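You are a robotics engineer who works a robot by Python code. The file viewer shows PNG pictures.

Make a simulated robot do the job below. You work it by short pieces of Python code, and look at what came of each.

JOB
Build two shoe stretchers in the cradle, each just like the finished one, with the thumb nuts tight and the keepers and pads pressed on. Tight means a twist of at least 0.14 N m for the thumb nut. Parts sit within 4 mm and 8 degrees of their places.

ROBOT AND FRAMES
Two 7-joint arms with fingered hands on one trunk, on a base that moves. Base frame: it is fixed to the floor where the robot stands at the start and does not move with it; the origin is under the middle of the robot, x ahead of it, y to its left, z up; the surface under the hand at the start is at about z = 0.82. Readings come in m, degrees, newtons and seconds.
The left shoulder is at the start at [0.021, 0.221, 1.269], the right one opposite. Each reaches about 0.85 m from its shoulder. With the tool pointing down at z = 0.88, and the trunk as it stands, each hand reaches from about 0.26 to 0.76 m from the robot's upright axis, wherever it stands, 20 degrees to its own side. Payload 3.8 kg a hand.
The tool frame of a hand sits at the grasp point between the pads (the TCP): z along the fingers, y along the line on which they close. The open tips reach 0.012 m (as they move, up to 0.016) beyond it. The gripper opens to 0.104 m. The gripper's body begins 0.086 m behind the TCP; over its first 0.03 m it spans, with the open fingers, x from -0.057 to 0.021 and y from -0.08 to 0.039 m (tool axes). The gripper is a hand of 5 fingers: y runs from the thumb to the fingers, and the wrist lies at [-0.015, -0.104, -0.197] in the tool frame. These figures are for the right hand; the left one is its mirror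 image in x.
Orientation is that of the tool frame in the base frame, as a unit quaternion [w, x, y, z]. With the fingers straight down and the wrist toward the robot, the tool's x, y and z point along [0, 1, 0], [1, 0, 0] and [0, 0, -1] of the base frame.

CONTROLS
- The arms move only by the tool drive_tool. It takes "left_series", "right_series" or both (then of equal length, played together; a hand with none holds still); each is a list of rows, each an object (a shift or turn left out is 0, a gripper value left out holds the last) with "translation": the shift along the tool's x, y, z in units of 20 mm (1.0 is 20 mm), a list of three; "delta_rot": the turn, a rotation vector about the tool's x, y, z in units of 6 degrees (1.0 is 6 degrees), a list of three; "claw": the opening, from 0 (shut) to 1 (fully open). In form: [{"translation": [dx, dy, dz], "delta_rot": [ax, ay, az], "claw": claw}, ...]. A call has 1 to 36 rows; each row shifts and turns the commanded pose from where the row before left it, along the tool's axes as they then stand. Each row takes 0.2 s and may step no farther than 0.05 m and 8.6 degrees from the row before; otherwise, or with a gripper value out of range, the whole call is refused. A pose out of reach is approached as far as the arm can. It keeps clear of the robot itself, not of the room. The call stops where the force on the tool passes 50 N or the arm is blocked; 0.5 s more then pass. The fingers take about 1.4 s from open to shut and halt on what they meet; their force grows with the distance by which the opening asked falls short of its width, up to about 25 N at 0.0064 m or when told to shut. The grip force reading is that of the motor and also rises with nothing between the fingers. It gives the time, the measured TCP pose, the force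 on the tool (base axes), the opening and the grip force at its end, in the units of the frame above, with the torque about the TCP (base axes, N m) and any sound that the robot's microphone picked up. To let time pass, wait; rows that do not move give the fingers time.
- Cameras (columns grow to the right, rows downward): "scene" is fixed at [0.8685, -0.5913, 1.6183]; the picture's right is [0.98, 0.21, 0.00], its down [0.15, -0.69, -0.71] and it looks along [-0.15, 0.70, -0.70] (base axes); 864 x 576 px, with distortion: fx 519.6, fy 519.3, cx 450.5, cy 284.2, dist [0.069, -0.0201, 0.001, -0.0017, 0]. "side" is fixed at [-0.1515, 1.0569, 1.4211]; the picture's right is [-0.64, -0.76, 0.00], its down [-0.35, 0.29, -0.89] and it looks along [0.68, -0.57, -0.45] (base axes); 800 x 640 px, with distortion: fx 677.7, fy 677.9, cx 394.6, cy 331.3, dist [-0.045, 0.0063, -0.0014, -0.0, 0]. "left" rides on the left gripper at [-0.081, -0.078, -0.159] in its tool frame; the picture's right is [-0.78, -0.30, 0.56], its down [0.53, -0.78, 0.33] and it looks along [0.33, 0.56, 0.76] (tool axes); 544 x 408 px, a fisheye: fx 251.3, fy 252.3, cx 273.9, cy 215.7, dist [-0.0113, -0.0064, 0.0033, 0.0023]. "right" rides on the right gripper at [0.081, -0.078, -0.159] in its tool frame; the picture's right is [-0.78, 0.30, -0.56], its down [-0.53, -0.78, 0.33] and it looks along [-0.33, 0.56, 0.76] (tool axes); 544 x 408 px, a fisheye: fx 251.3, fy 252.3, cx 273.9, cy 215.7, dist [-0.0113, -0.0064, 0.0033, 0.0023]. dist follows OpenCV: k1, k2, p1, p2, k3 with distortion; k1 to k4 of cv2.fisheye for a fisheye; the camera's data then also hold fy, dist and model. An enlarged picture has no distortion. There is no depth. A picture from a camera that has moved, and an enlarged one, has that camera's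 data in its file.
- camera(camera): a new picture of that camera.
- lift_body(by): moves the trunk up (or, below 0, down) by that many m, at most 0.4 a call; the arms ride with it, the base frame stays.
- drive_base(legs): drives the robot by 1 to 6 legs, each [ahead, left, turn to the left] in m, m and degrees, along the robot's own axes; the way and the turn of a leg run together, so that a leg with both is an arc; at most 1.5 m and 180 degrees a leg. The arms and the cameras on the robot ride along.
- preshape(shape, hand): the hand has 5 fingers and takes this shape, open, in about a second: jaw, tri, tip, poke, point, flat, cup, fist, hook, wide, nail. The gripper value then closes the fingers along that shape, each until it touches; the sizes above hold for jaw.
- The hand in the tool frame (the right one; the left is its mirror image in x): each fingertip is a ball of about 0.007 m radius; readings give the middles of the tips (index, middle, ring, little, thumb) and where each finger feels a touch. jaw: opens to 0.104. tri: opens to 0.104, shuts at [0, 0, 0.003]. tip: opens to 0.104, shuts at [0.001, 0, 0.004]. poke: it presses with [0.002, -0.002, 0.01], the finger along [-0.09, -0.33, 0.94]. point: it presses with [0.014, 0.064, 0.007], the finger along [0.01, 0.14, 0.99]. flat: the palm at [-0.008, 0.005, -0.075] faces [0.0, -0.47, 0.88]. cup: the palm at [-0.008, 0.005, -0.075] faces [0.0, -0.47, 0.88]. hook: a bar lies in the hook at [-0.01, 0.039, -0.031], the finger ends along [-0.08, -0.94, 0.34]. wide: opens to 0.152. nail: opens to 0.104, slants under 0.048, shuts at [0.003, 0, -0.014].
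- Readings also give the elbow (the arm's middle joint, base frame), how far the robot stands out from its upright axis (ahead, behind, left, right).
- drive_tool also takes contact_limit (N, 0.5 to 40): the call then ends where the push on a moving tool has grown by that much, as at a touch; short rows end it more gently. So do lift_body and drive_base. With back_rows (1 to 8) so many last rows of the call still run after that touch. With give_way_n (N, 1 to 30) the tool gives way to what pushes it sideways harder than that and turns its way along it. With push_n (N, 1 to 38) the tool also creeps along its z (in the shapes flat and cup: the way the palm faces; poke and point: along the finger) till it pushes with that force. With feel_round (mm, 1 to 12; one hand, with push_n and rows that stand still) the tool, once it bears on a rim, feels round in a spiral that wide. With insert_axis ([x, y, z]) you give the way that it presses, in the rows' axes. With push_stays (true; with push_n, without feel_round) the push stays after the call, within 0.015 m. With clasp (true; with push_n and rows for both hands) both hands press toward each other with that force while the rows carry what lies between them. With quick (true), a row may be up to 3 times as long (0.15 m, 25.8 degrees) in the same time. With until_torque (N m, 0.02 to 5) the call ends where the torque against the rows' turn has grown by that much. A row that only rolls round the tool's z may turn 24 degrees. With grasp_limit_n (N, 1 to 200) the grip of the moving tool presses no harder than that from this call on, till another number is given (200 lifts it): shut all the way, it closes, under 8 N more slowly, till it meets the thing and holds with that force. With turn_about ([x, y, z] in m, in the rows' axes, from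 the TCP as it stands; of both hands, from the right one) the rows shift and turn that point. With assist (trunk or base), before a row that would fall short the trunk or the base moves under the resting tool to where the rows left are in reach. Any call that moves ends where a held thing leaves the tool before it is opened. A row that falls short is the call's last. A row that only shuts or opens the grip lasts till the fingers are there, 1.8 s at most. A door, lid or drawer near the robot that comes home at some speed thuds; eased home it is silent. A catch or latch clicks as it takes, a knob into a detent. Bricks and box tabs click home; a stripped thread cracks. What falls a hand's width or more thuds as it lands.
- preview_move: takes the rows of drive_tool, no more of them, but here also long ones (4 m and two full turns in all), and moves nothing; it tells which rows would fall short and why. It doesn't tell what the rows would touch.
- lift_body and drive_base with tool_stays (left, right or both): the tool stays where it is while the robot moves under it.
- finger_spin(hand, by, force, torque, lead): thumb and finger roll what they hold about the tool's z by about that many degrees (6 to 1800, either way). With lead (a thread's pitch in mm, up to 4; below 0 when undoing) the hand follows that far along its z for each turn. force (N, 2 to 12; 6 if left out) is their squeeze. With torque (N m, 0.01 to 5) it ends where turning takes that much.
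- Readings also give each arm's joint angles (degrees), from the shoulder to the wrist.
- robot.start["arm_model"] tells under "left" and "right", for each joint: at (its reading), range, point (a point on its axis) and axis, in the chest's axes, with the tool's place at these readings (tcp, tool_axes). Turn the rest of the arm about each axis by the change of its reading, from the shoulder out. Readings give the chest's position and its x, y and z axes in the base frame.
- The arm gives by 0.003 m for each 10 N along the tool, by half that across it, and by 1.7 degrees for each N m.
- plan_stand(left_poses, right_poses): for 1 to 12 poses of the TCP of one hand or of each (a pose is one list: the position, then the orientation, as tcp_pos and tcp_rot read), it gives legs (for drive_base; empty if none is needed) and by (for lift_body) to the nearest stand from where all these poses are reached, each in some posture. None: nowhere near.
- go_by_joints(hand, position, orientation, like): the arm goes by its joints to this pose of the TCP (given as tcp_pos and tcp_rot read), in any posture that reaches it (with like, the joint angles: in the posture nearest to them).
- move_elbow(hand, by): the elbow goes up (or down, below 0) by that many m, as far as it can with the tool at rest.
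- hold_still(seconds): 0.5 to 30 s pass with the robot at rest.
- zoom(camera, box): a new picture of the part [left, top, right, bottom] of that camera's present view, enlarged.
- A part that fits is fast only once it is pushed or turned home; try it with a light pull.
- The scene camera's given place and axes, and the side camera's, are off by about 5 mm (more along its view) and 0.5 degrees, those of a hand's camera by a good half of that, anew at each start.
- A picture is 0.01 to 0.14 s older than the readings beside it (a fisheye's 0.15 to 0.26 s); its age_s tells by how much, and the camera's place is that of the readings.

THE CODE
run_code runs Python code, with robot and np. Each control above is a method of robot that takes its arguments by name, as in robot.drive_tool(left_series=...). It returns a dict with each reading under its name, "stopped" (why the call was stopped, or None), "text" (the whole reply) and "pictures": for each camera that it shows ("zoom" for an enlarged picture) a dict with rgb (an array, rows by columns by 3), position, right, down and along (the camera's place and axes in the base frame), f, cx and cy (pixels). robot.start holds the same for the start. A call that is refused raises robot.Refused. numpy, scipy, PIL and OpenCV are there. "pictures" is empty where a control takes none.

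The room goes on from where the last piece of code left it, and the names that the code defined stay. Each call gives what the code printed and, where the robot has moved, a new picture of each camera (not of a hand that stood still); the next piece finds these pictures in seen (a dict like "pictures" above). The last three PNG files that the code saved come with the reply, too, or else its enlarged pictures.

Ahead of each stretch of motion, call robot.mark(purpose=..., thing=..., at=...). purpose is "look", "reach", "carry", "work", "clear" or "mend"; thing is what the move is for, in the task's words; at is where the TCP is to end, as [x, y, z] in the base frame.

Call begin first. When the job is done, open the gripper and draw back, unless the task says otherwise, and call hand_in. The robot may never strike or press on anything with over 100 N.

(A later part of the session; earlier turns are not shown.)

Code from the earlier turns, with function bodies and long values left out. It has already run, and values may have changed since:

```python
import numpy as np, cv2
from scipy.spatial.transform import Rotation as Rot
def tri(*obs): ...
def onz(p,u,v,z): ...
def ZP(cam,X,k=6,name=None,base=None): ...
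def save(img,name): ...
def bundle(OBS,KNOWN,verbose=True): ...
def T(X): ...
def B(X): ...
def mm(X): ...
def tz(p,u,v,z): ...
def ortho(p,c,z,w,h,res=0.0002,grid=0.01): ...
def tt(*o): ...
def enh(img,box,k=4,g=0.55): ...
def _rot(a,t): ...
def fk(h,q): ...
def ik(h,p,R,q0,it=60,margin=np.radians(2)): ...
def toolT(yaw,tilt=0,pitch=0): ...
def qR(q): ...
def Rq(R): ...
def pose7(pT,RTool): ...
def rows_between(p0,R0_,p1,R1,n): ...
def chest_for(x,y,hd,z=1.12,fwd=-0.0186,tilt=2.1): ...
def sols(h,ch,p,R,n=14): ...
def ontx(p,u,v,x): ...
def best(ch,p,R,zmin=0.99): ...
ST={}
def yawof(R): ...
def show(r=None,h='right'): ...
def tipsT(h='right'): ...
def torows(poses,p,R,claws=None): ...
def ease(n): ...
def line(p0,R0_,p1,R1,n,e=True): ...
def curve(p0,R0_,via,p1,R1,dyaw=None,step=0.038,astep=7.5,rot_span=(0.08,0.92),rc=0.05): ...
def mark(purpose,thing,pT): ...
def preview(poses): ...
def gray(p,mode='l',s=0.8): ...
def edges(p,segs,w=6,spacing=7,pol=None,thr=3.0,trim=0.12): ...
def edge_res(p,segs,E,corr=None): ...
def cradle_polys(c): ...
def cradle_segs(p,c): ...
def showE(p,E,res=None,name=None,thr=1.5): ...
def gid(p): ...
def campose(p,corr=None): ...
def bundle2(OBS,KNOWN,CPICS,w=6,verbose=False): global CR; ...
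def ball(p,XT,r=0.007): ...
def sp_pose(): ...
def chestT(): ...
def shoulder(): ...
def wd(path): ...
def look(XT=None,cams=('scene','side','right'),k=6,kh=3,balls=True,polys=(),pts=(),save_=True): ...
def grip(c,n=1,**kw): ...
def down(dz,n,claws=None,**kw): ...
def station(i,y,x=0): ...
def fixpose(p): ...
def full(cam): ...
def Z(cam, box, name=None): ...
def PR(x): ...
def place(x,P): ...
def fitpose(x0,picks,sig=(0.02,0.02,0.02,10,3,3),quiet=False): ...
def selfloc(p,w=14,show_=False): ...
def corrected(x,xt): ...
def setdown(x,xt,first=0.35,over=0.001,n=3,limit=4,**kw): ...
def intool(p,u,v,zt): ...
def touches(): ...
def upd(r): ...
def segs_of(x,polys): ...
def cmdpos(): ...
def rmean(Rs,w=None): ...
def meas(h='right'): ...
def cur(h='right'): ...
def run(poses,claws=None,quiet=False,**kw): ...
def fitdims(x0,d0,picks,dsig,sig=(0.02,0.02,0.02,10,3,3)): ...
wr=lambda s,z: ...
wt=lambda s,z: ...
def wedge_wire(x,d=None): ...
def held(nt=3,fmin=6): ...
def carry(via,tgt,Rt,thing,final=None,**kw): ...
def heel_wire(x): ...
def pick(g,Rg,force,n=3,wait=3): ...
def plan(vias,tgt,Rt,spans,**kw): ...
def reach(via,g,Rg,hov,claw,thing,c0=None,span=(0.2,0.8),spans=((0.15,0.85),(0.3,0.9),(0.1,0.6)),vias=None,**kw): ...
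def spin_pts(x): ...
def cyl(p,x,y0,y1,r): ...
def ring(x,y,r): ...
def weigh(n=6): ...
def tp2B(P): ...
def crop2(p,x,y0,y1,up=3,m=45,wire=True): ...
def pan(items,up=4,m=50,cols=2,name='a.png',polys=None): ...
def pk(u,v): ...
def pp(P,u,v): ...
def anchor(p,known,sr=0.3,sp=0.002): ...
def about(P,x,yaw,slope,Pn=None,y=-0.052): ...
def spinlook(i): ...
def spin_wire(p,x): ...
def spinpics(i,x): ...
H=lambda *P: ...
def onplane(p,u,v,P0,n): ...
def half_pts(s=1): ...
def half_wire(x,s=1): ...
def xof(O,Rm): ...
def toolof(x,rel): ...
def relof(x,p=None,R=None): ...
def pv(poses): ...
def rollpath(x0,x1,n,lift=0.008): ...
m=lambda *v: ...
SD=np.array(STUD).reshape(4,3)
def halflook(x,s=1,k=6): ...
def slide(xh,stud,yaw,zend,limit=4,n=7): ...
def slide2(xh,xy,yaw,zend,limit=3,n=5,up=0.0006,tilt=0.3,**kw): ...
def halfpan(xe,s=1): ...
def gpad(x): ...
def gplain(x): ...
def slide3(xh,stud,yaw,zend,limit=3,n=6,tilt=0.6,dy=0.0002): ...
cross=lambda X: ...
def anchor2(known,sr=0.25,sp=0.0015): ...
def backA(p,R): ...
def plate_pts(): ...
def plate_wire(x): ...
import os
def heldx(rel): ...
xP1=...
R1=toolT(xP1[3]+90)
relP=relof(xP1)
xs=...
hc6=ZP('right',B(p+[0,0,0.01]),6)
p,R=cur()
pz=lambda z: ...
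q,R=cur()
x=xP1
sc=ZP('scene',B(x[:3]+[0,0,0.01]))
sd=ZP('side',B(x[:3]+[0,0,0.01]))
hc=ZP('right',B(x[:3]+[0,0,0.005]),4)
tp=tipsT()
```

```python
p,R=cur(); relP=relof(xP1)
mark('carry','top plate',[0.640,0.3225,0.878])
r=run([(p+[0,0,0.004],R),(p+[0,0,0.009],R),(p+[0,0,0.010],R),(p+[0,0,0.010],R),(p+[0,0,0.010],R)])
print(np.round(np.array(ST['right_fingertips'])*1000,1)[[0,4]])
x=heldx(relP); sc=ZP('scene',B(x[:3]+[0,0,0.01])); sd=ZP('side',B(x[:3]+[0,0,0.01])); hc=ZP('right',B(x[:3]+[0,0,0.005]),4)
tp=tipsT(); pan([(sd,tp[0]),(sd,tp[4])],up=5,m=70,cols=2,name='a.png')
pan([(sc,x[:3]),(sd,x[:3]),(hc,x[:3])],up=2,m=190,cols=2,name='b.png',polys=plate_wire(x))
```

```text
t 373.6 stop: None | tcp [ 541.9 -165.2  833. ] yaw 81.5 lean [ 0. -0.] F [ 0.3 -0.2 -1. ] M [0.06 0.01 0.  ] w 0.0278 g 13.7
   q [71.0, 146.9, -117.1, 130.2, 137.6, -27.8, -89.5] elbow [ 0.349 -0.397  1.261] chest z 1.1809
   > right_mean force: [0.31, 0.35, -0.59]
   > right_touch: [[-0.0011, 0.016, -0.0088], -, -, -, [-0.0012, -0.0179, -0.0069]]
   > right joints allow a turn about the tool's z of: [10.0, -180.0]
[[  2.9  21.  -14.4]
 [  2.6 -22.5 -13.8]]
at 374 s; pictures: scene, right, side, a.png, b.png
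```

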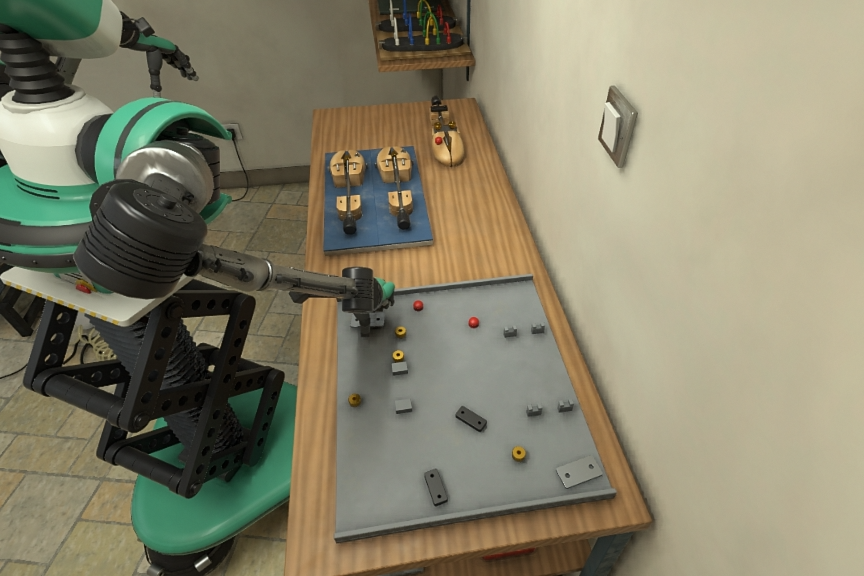

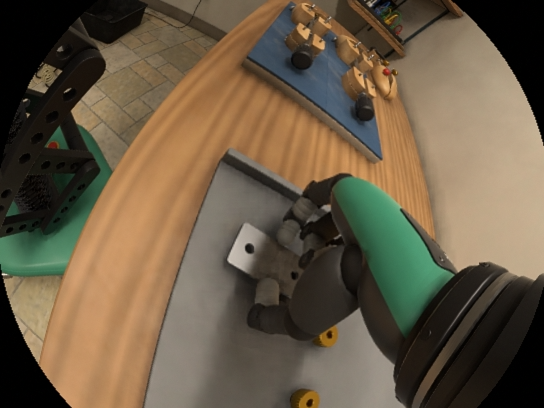

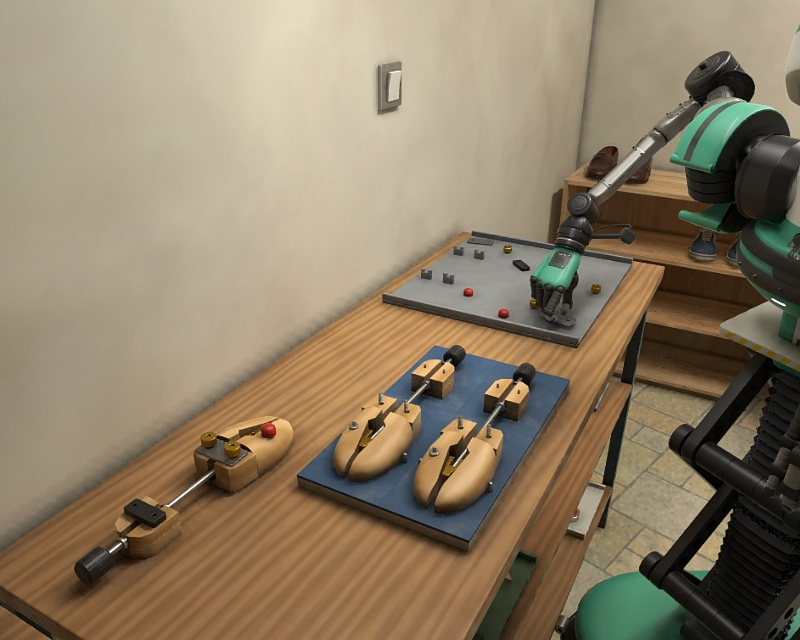

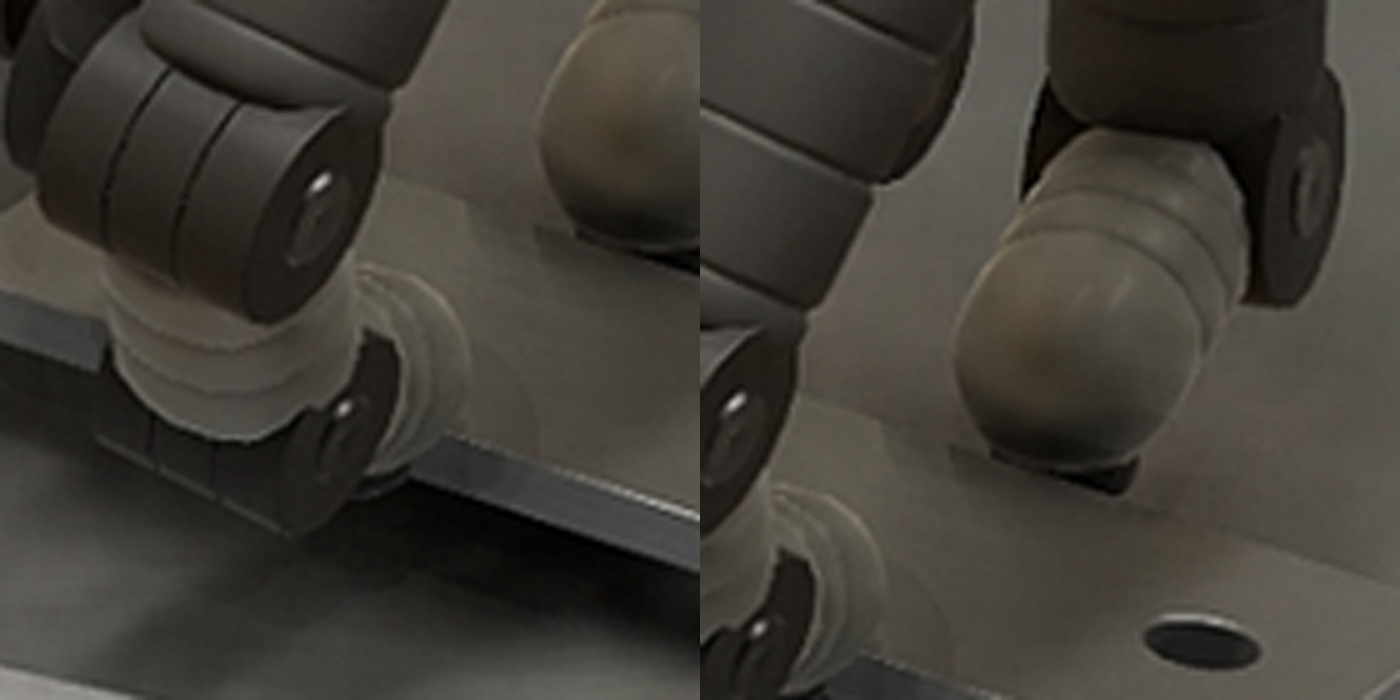

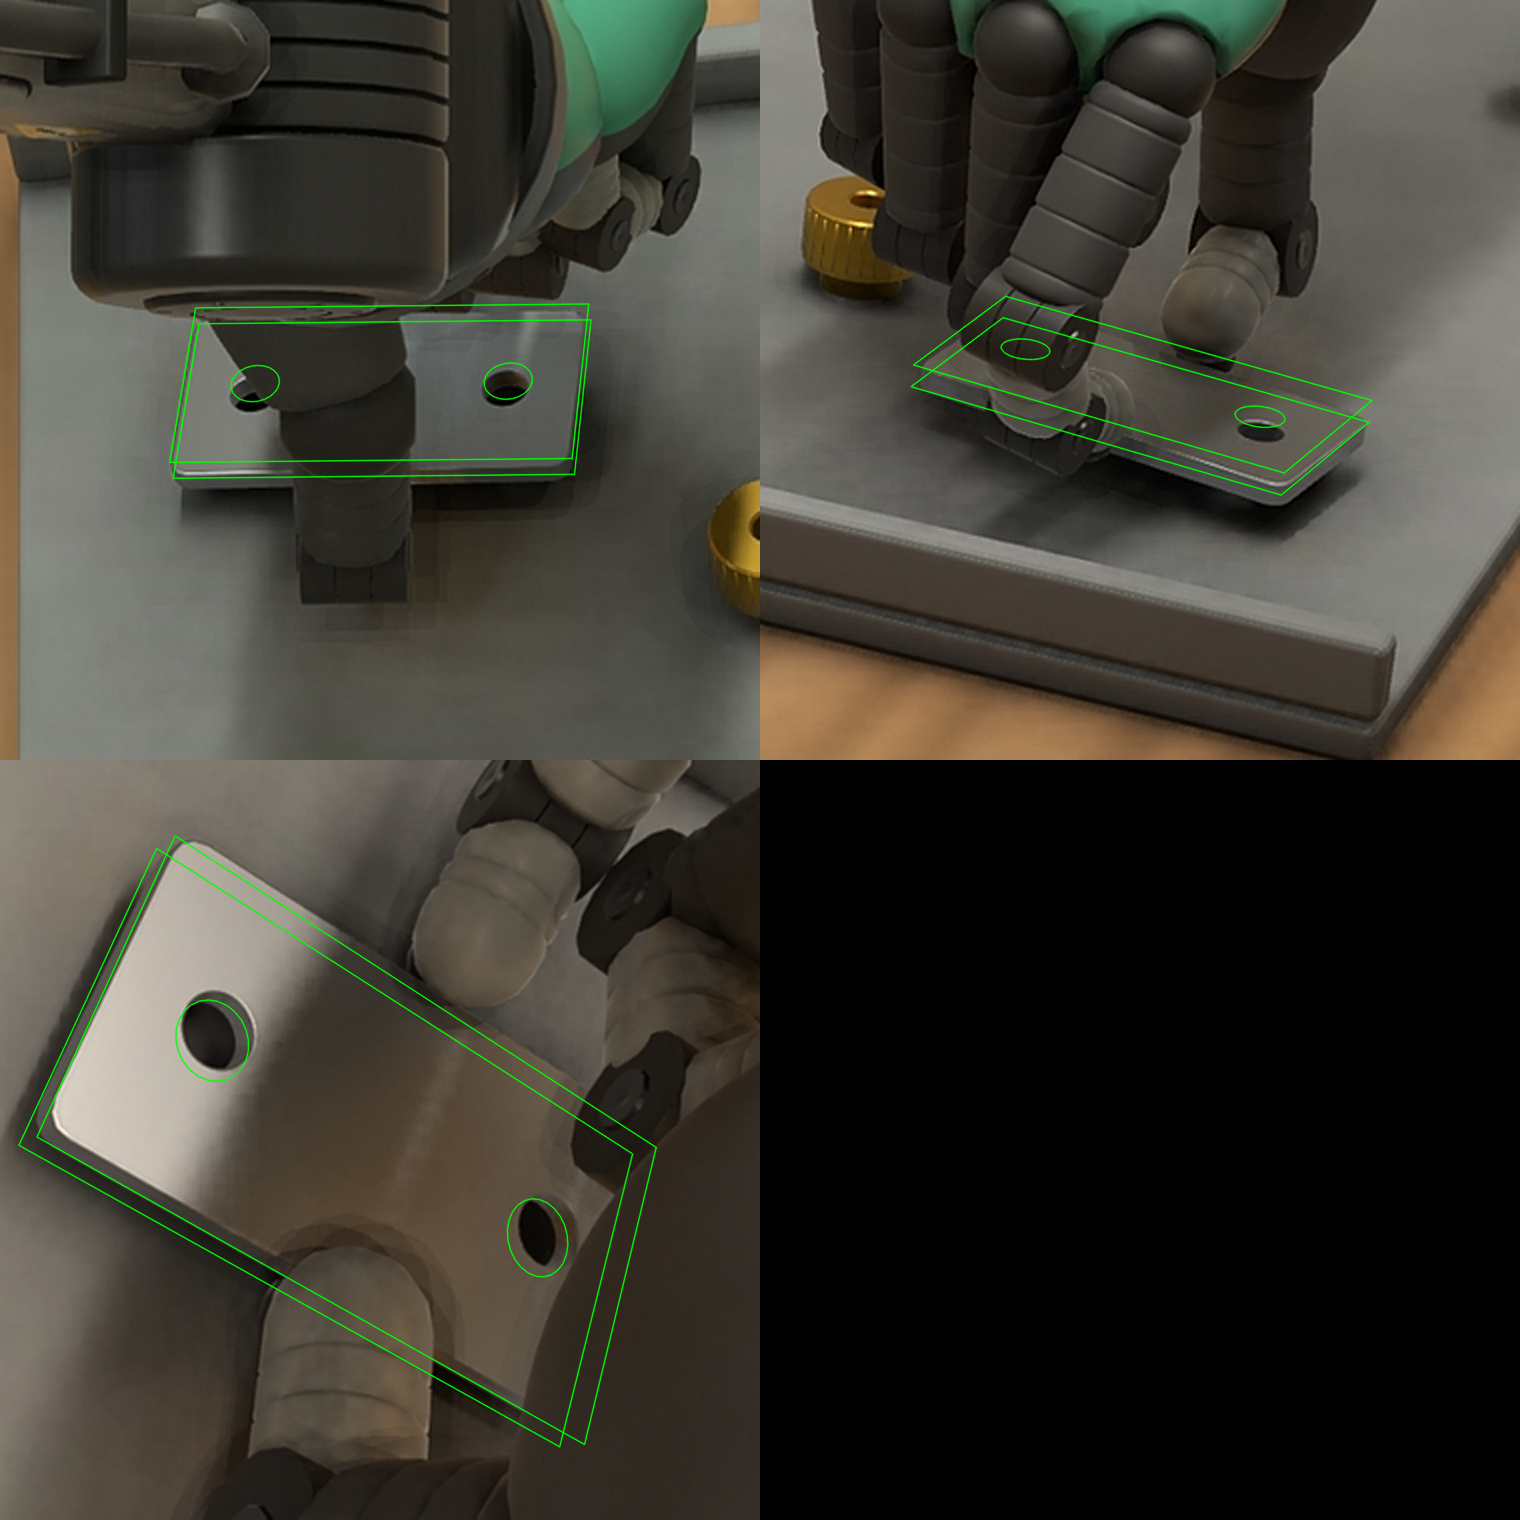

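```python
def shift(a,b,u,v,m=28):
    A=cv2.cvtColor(np.ascontiguousarray(a['rgb']),cv2.COLOR_RGB2GRAY).astype(np.float32); Bq=cv2.cvtColor(np.ascontiguousarray(b['rgb']),cv2.COLOR_RGB2GRAY).astype(np.float32)
    u,v=int(u),int(v); t=A[v-m:v+m,u-m:u+m]; s=Bq[max(v-m-25,0):v+m+25,max(u-m-25,0):u+m+25]
    r=cv2.matchTemplate(s,t,cv2.TM_CCOEFF_NORMED); j,i=np.unravel_index(r.argmax(),r.shape)
    f=lambda a,b,c:0.5*(a-c)/(a-2*b+c)
    try: return round(i+f(*r[j,i-1:i+2])-min(25,u-m),2),round(j+f(*r[j-1:j+2,i])-min(25,v-m),2),round(float(r.max()),2)
    except Exception: return None
hc0,sd0,sc0=hc,sd,sc
h1=pk(218,1030)[1:]; h2=pk(547,1232)[1:]; s1=pk(1261,430)[1:]; c2=pk(506,388)[1:]
upd(robot.hold_still(seconds=2)); show()
sc=ZP('scene',B(x[:3]+[0,0,0.01])); sd=ZP('side',B(x[:3]+[0,0,0.01])); hc=ZP('right',B(x[:3]+[0,0,0.005]),4)
print(shift(hc0,hc,*h1),shift(hc0,hc,*h2,m=20),shift(sd0,sd,*s1,m=18),shift(sc0,sc,*c2,m=18))
tp=tipsT(); pan([(sd,tp[0]),(sd,tp[4])],up=5,m=70,cols=2,name='a.png')
pan([(sc,x[:3]),(sd,x[:3]),(hc,x[:3])],up=2,m=190,cols=2,name='b.png',polys=plate_wire(x))
```

```text
t 375.6 stop: None | tcp [ 541.9 -165.2  833. ] yaw 81.5 lean [ 0. -0.] F [-1.   0.6 -1.4] M [ 0.01  0.03 -0.02] w 0.0277 g 13.8
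   q [71.0, 146.9, -117.1, 130.2, 137.6, -27.8, -89.5] elbow [ 0.346 -0.399  1.261] chest z 1.1809
(np.float64(-0.04), np.float64(0.02), 1.0) (np.float64(-0.03), np.float64(0.03), 1.0) (np.float64(-0.12), np.float64(0.1), 0.99) (np.float64(-0.17), np.float64(-0.1), 1.0)
at 376 s; pictures: scene, side, a.png, b.png
```

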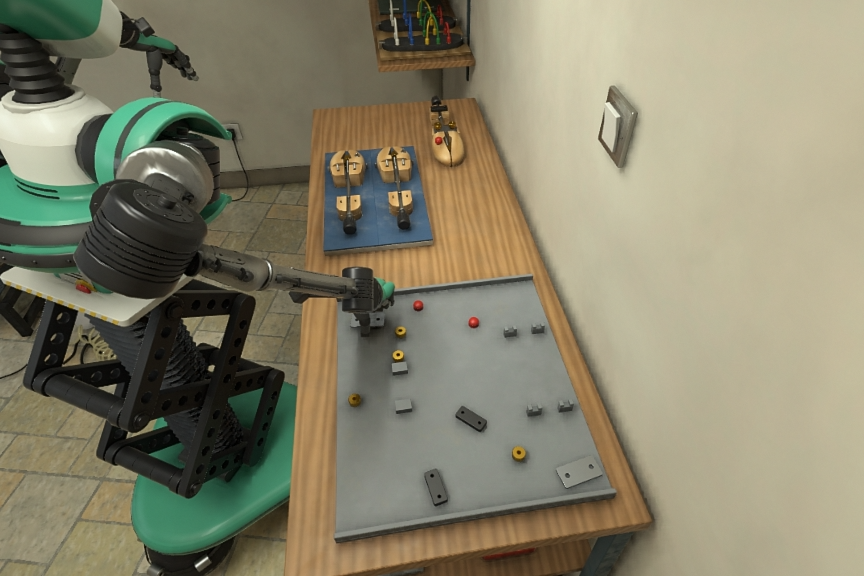

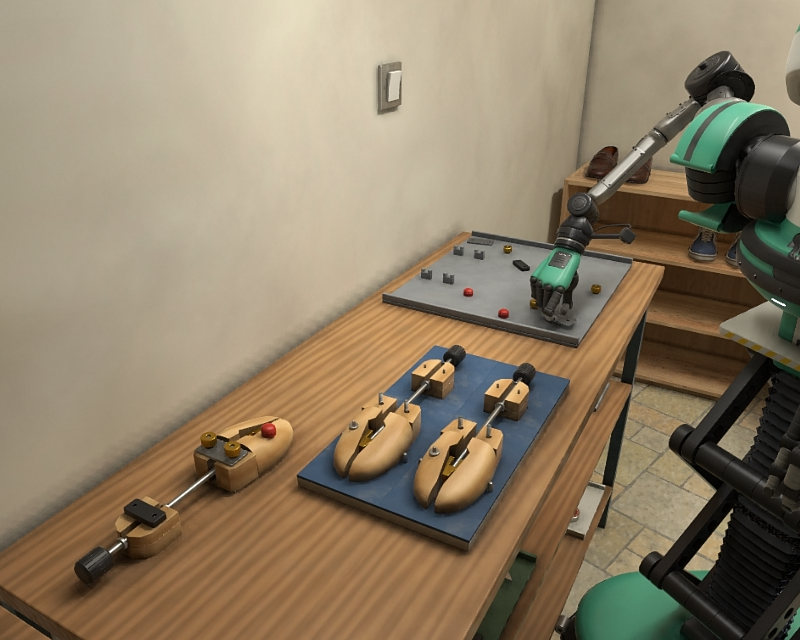

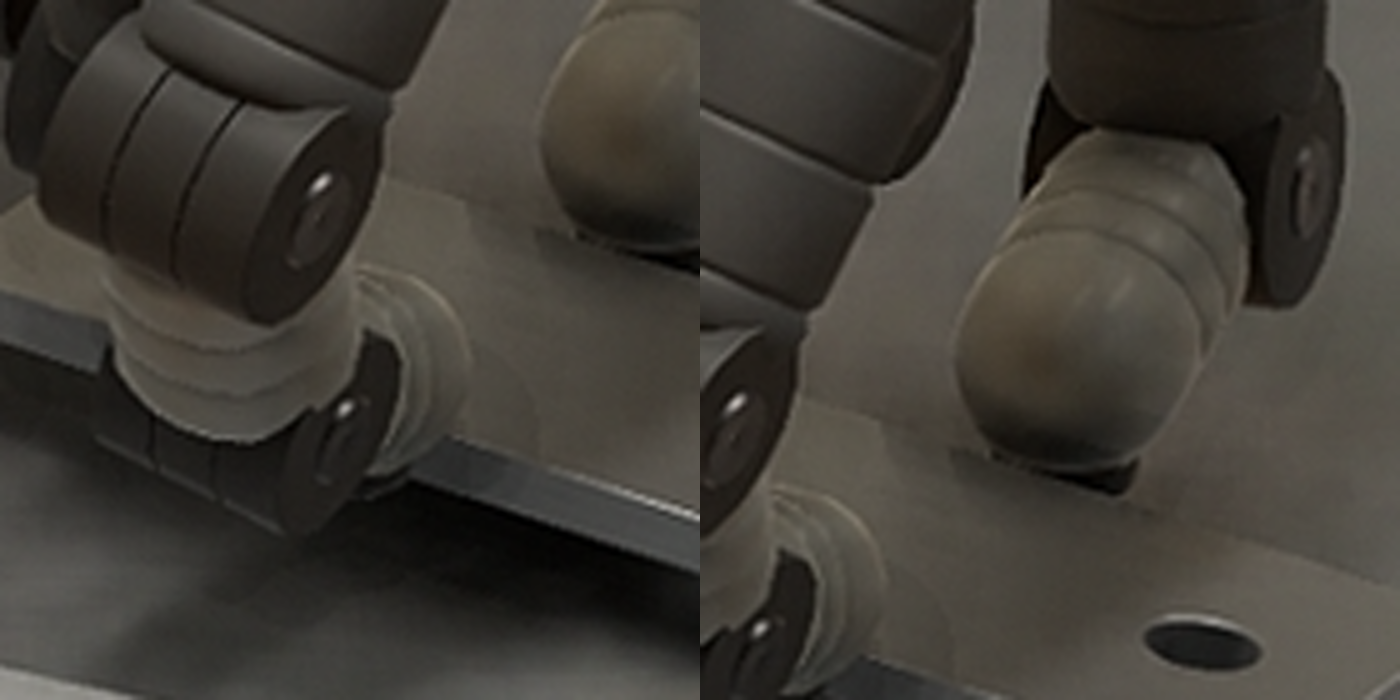

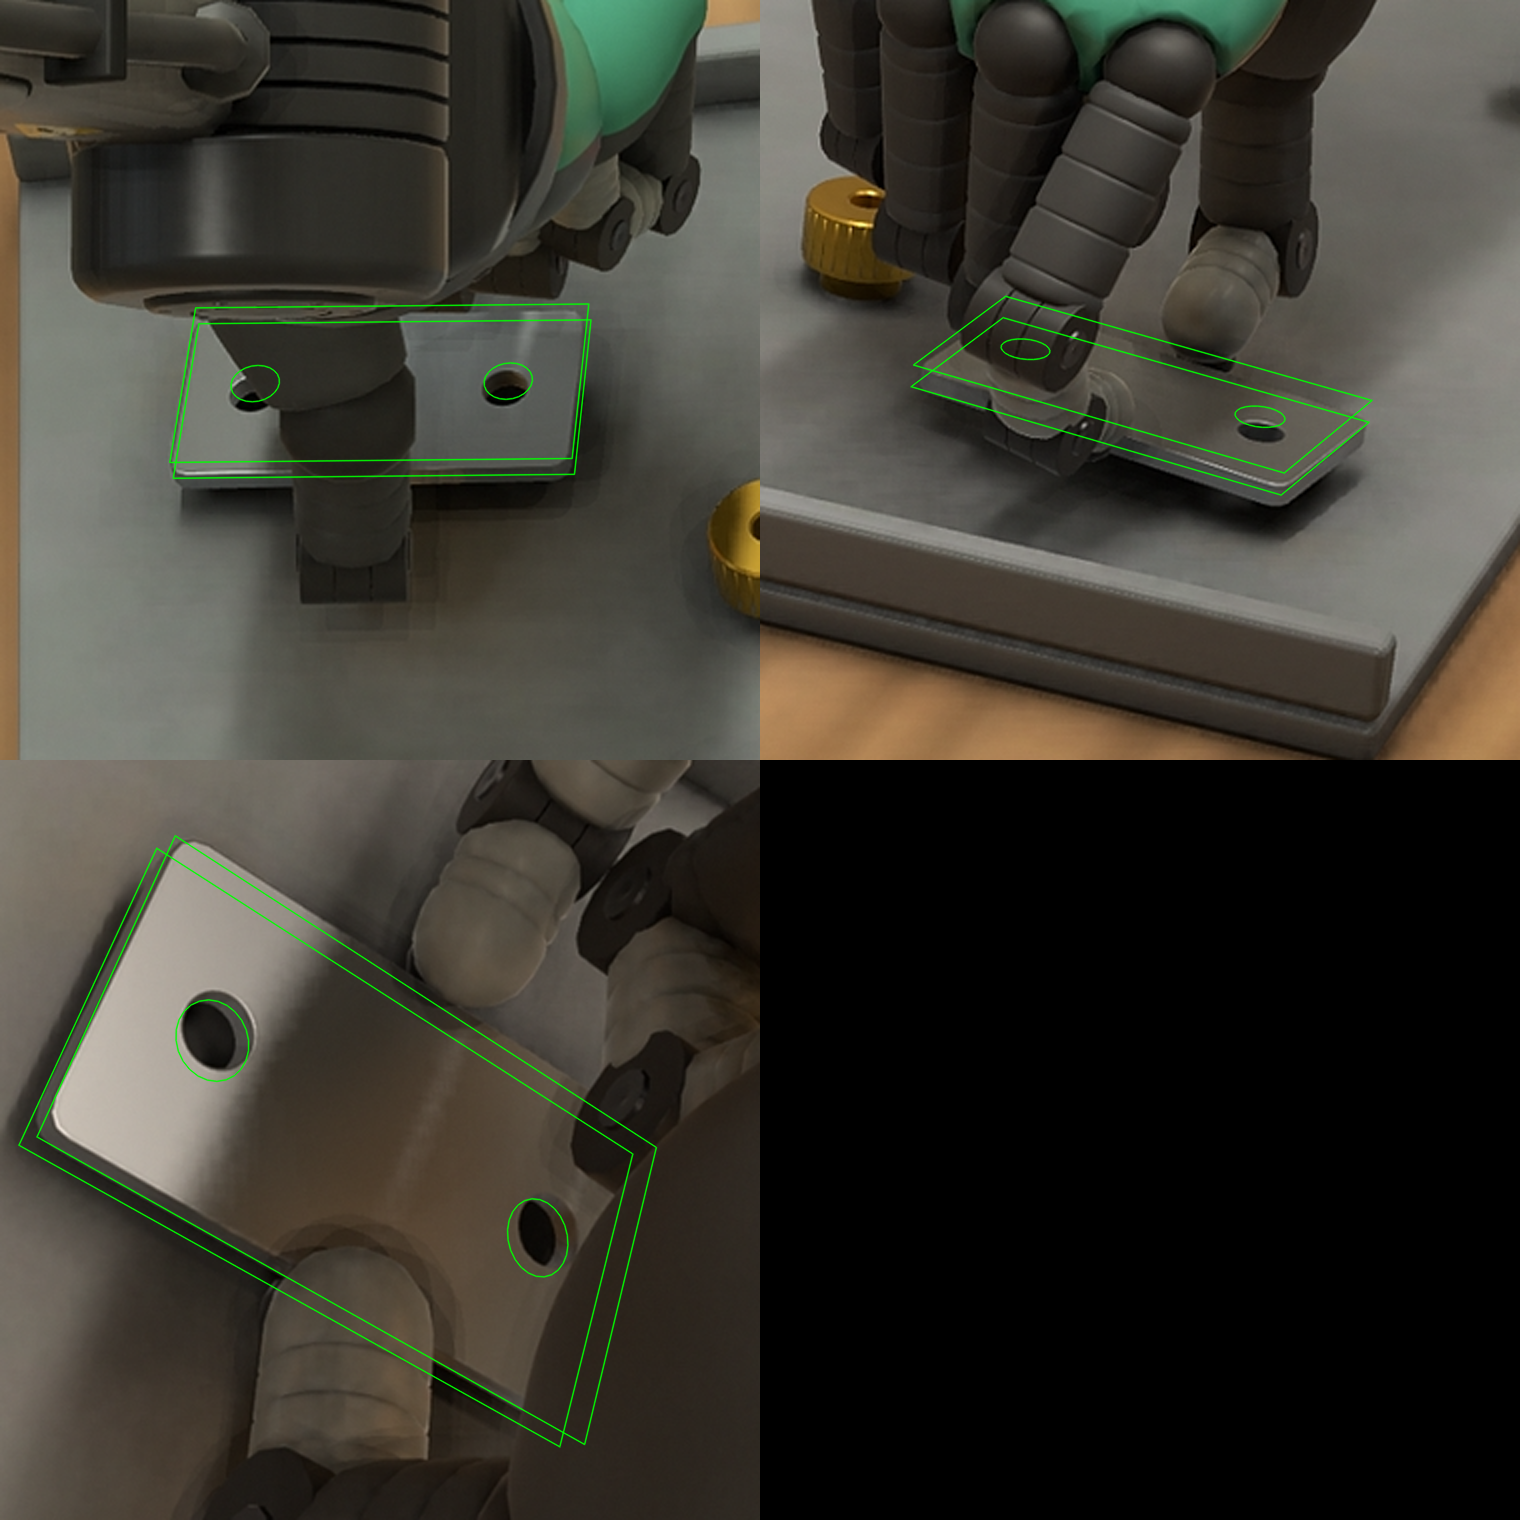

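```python
xs=fitpose(x,[pp([0.021,0,0],506,388),pp([-0.021,0,0],253,394),pp([-0.021,0,0],1261,430),pp([-0.021,0,0],218,1030),pp([0.021,0,0],548,1232)],sig=(0.02,0.02,0.02,10,3,30))
relP=relof(xs); p,R=cur(); print('plate in tool',mm(R.T@(xs[:3]-p)))
hcP=hc
print(mm(np.array(SD)))
SDf=np.array(SD).reshape(-1,3)
scs=ZP('scene',B(SDf.mean(0))); sds=[ZP('side',B(SDf[:2].mean(0))),ZP('side',B(SDf[2:].mean(0)))]
circ=lambda c,r:B(np.array(c)+r*np.c_[np.cos(np.linspace(0,2*np.pi,25)),np.sin(np.linspace(0,2*np.pi,25)),np.zeros(25)])
pan([(scs,s) for s in SDf]+[(sds[i//2],s) for i,s in enumerate(SDf)],up=6,m=32,cols=4,name='a.png',polys=[circ(s,0.003) for s in SDf])
pan([(scs,s) for s in SDf]+[(sds[i//2],s) for i,s in enumerate(SDf)],up=6,m=32,cols=4,name='b.png')
save(sds[0]['rgb'],'c.png')
```

```text
pose [ 539.9 -166.9  841.3] [-10.07   0.01  -3.02] res [ 0.8 -5.2  2.2 -5.2 -3.1 -1.5 -4.1  1.8 -3.   1.9]
plate in tool [ 1.7 -2.  -8.4]
[[492.8 321.8 897.1]
 [534.7 321.7 897. ]
 [617.7 322.6 897.2]
 [659.7 322.8 897.2]]
at 376 s; pictures: a.png, b.png, c.png
```

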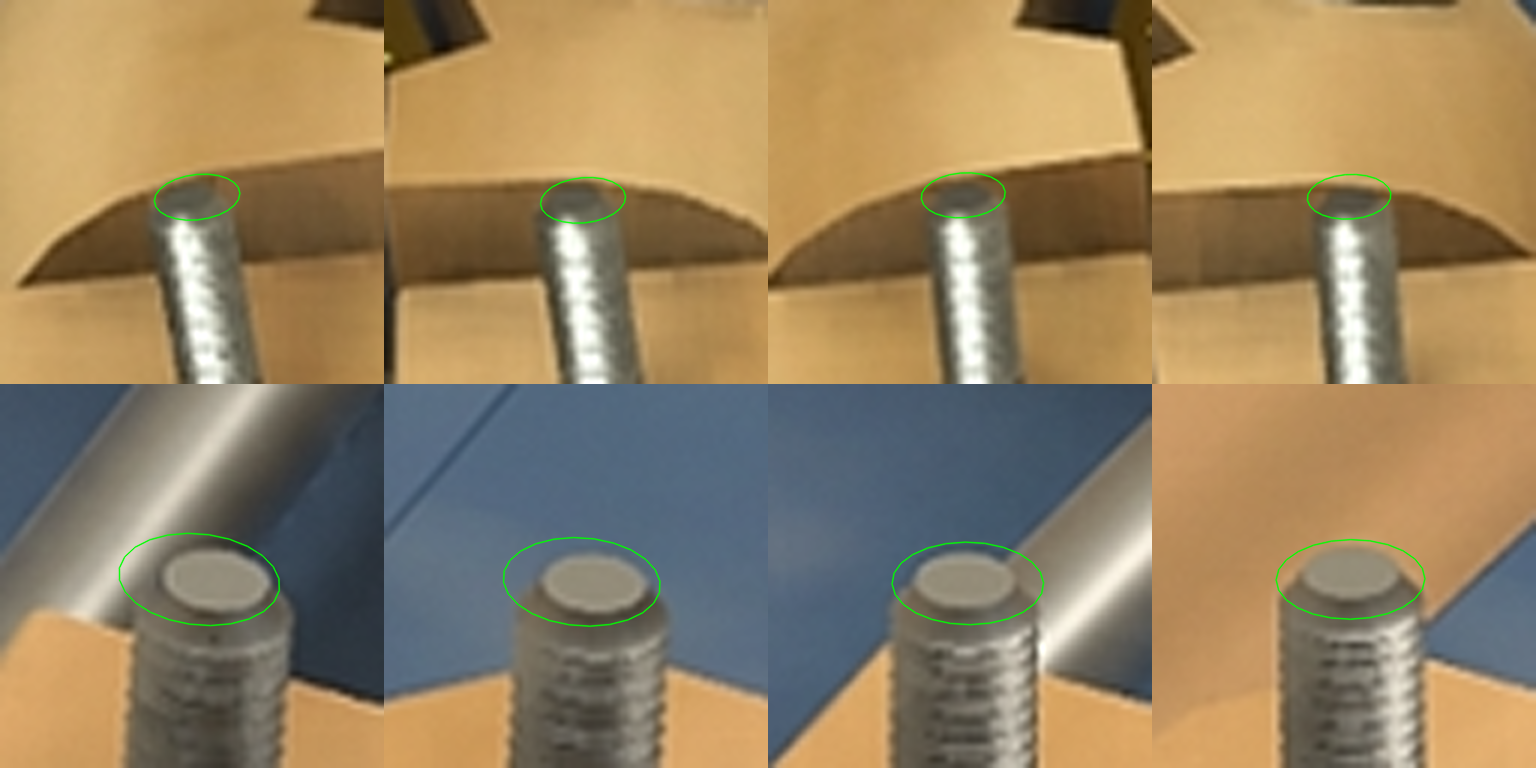

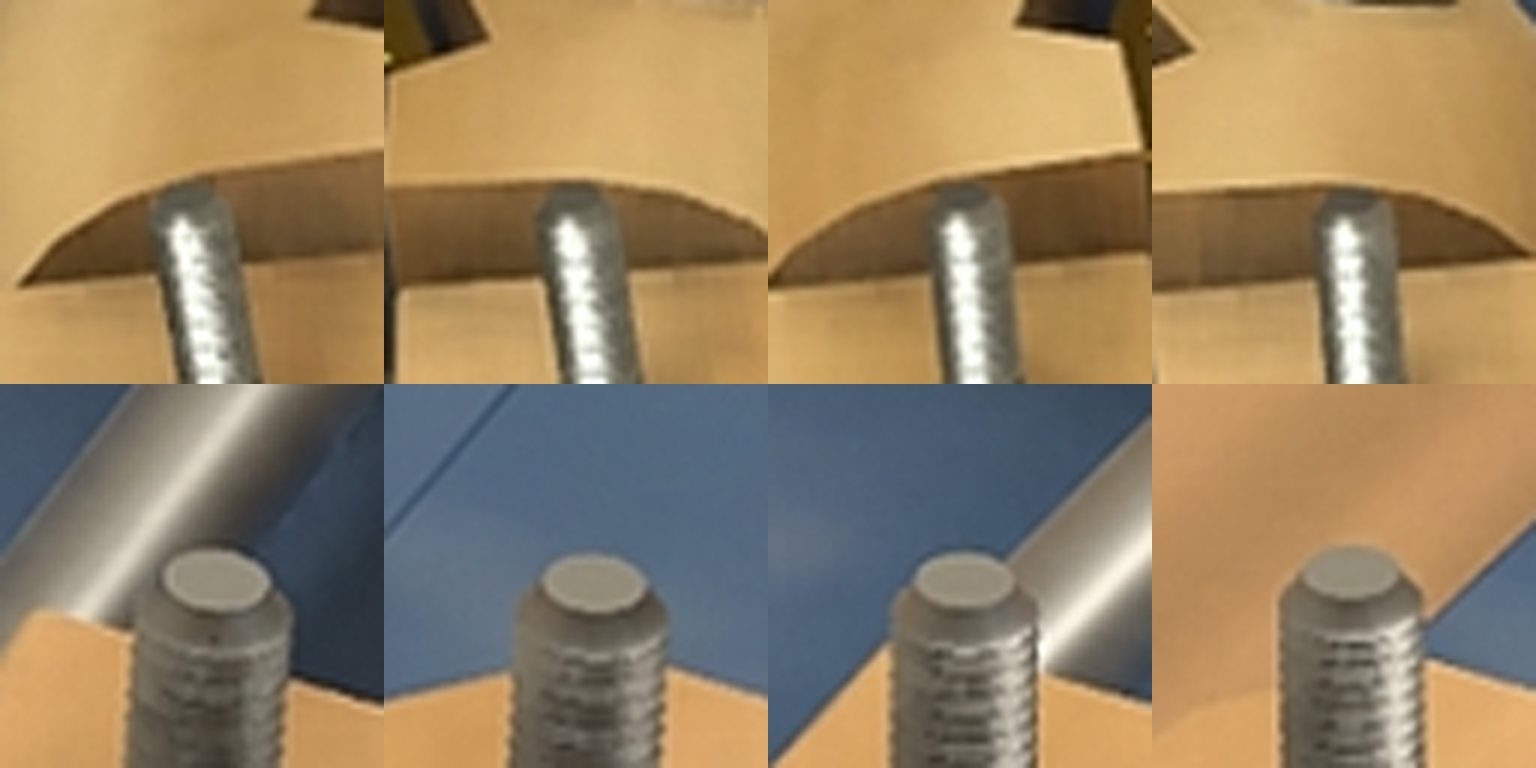

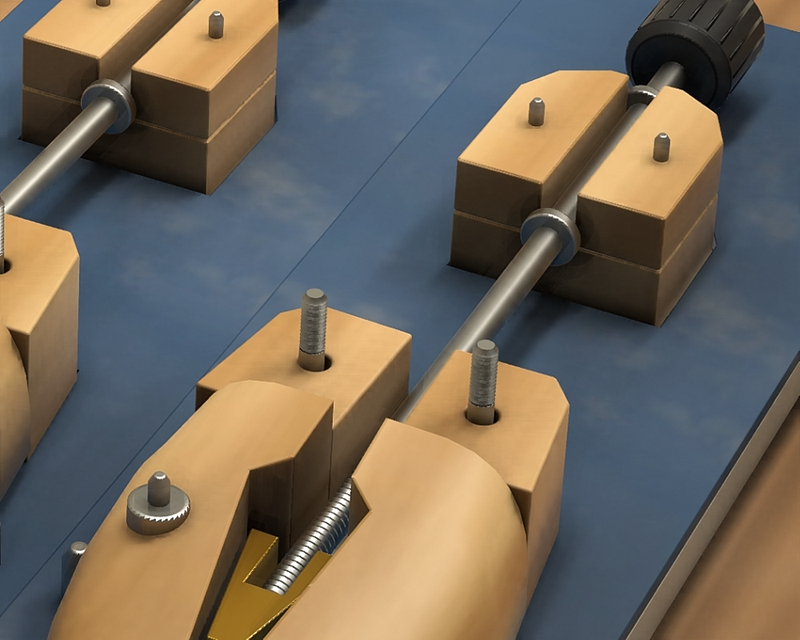

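```python
new=[]
for a,b in [((189,198),(216,580)),((574,198),(594,584)),((964,198),(964,580)),((1348,201),(1350,574))]:
    X,e=tri(pk(*a),pk(*b)); print(mm(T(X)),e); new.append(T(X))
SD=np.array(new); SD[:,2]=0.8971
pan([(sc,x[:3]),(sd,x[:3]),(hc,x[:3])],up=2,m=190,cols=2,name='b.png',polys=plate_wire(x))
xs=fitpose(x,[pp([0.021,0,0],506,388),pp([-0.021,0,0],253,394),pp([-0.021,0,0],1261,430)],sig=(0.02,0.02,0.02,0.5,1,3))
relP=relof(xs); p,R=cur(); print('plate in tool',mm(R.T@(xs[:3]-p)))
xt=np.r_[(SD[0]+SD[1])[:2]/2,0.9075,np.degrees(np.arctan2(*(SD[1]-SD[0])[[1,0]])),0,xs[5]]
p1,R1=toolof(xt,relP); print(mm(p1),yawof(R1))
path=curve(p,R,[[0.548,-0.165,0.885],[0.615,-0.04,0.905],[0.60,0.14,0.91],[0.53,0.28,0.908]],p1,R1,step=0.028,rc=0.08)
print(len(path),pv(path),wd(path))
os.remove('b.png')
```

```text
[492.2 321.7 897.1] [0.04, 0.04]
[534.1 321.8 897.2] [0.0, 0.0]
[617.9 322.4 897.1] [0.1, 0.1]
[659.7 322.4 897.1] [0.16, 0.16]
pose [ 539.2 -167.6  839.7] [-8.46 -0.   -1.  ] res [-0.2  0.1  0.2 -0.1  0.1  0. ]
plate in tool [ 2.3 -2.8 -6.7]
[515.4 324.5 900.8] 90.15256034024247
preview(27): right hand would fall short: row 23 (row 23: joint 2, 5 at its end (1 is at the shoulder); short by 0.021 m and 1.0 degrees; another posture of the arm reaches the last pose; with assist the robot looks for a place from which the rows are in reach)
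26 False [0.31 0.31 0.3  0.3  0.3  0.3  0.3  0.31 0.31 0.32 0.32 0.32 0.33 0.33 0.34 0.34 0.35 0.36 0.36 0.37 0.38 0.38 0.39 0.4  0.41 0.42]
at 376 s; pictures: scene, side
```

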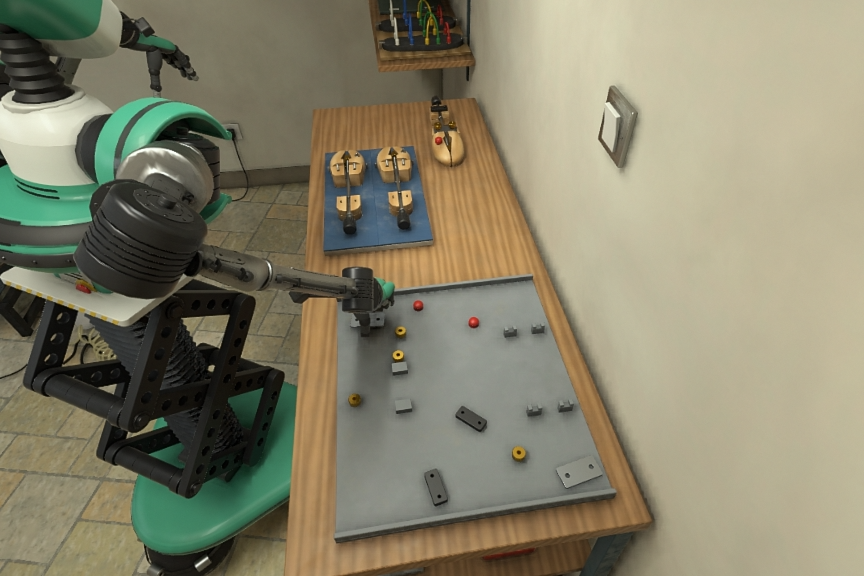

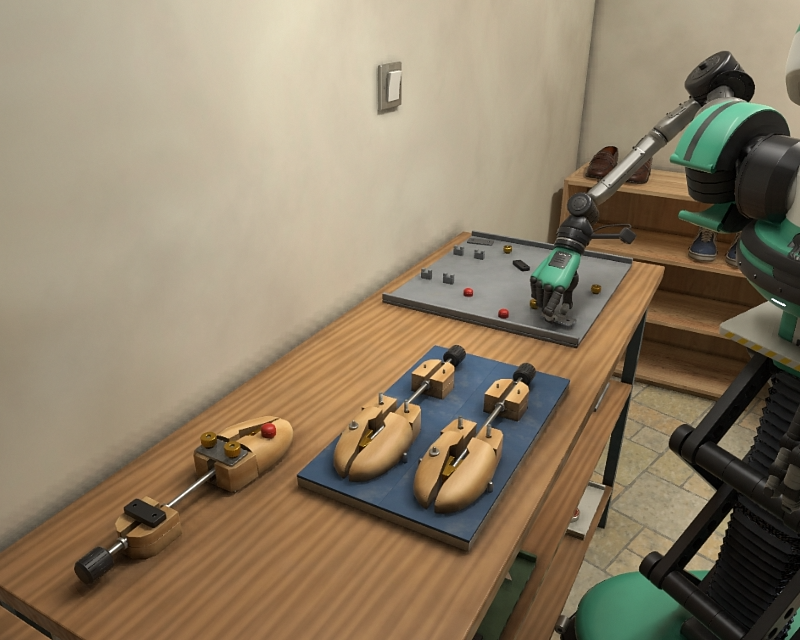

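```python
def target(i,z):
    a,b=SD[2*i],SD[2*i+1]
    return np.r_[(a+b)[:2]/2,z,np.degrees(np.arctan2(*(b-a)[[1,0]])),0,xs[5]]
def yawbump(path,amp):
    n=len(path); return [(q,Rot.from_euler('z',amp*np.sin(np.pi*(k+1)/n)**2,degrees=True).as_matrix()@Rq_) for k,(q,Rq_) in enumerate(path)]
p,R=cur()
for i in (1,0):
    p1,R1=toolof(target(i,0.9075),relP)
    for vx in (0.62,0.68):
        for amp in (0,-40,40):
            via=[[0.548,-0.165,0.885],[vx,-0.04,0.905],[vx if i else vx-0.02,0.14,0.91],[p1[0]+(0.01 if not i else 0),0.28,0.908]]
            path=yawbump(curve(p,R,via,p1,R1,step=0.028,rc=0.08),amp)
            print(i,vx,amp,end=' '); pv(path+[(p1-[0,0,0.025],R1)])
```

```text
1 0.62 0 preview(27): every row is in reach
1 0.62 -40 preview(27): right hand would fall short: row 3, 13, 14 (row 3: joint 2, 5 at its end (1 is at the shoulder); short by 0.008 m and 2.0 degrees; another posture of the arm reaches the last pose; with assist the robot looks for a place from which the rows are in reach)
1 0.62 40 preview(27): every row is in reach
1 0.68 0 preview(29): every row is in reach
1 0.68 -40 preview(29): right hand would fall short: row 3 (row 3: joint 2, 5 at its end (1 is at the shoulder); short by 0.008 m and 1.0 degrees; another posture of the arm reaches the last pose; with assist the robot looks for a place from which the rows are in reach)
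1 0.68 40 preview(29): every row is in reach
0 0.62 0 preview(28): every row is in reach
0 0.62 -40 preview(28): right hand would fall short: row 3, 13, 14, 15, 17 (row 3: joint 2, 5 at its end (1 is at the shoulder); short by 0.008 m and 1.0 degrees; another posture of the arm reaches the last pose; with assist the robot looks for a place from which the rows are in reach)
0 0.62 40 preview(28): every row is in reach
0 0.68 0 preview(31): every row is in reach
0 0.68 -40 preview(31): right hand would fall short: row 4, 17, 19, 28 (row 4: joint 2, 5 at its end (1 is at the shoulder); short by 0.017 m and 3.0 degrees; another posture of the arm reaches the last pose; with assist the robot looks for a place from which the rows are in reach)
0 0.68 40 preview(31): every row is in reach
at 376 s; pictures: scene, side
```

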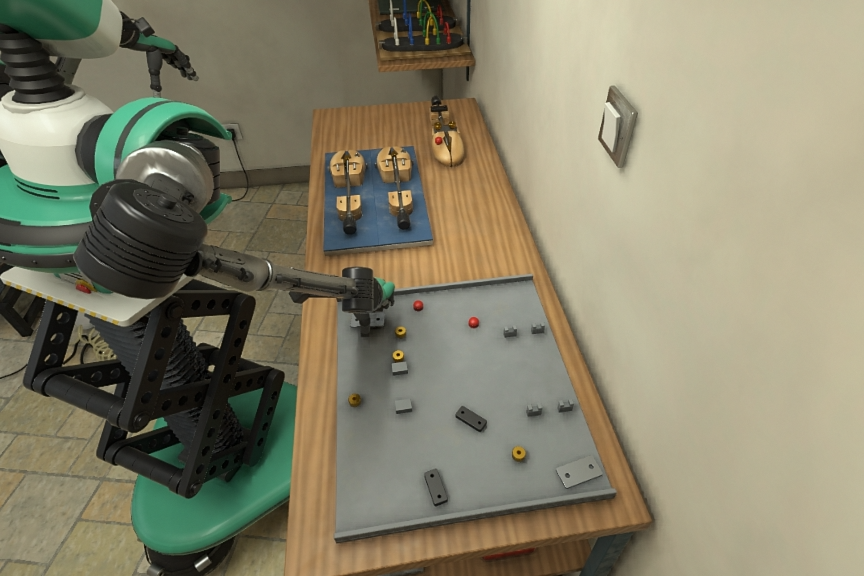

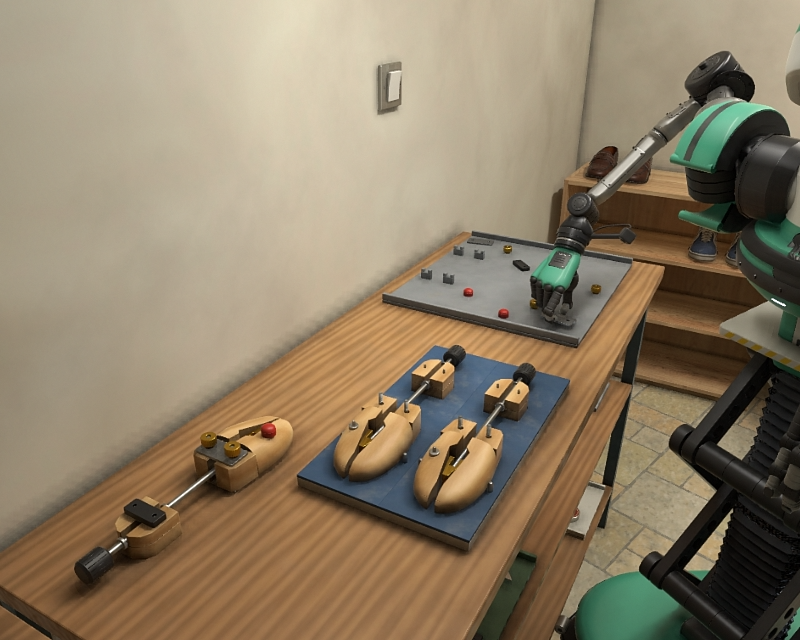

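```python
p,R=cur()
p1,R1=toolof(target(1,0.9065),relP)
via=[[0.550,-0.165,0.882],[0.635,-0.04,0.903],[0.642,0.14,0.908],[p1[0],0.28,0.907]]
path=yawbump(curve(p,R,via,p1,R1,step=0.027,rc=0.08),15)
mark('carry','top plate',p1-[0,0,0.018])
if pv(path):
    r=run(path+[path[-1]]*2)
x=heldx(relP); sc=ZP('scene',B(x[:3])); sd=ZP('side',B(x[:3])); hc=ZP('right',B(x[:3]+[0,0,0.005]),4)
pan([(sc,x[:3]),(sd,x[:3]),(hc,x[:3])],up=2,m=190,cols=2,name='b.png',polys=plate_wire(x)+[circ(s,0.002) for s in SD])
```

```text
preview(28): every row is in reach
t 381.4 stop: None | tcp [639.6 325.2 899. ] yaw 90.0 lean [-0.1 -0. ] F [-0.7  0.4 -1.4] M [-0.01  0.01  0.02] w 0.0269 g 14.0
   q [58.9, 54.5, -51.2, 86.2, 74.5, -58.3, -9.4] elbow [ 0.581 -0.101  1.079] chest z 1.1807
   > right_mean force: [0.06, -0.05, -0.99]
   > right_touch: [[-0.0007, 0.0156, -0.0073], -, -, -, [-0.001, -0.0186, -0.0078]]
   > right joints allow a turn about the tool's z of: [160.0, -70.0]
at 381 s; pictures: scene, right, side, b.png
```

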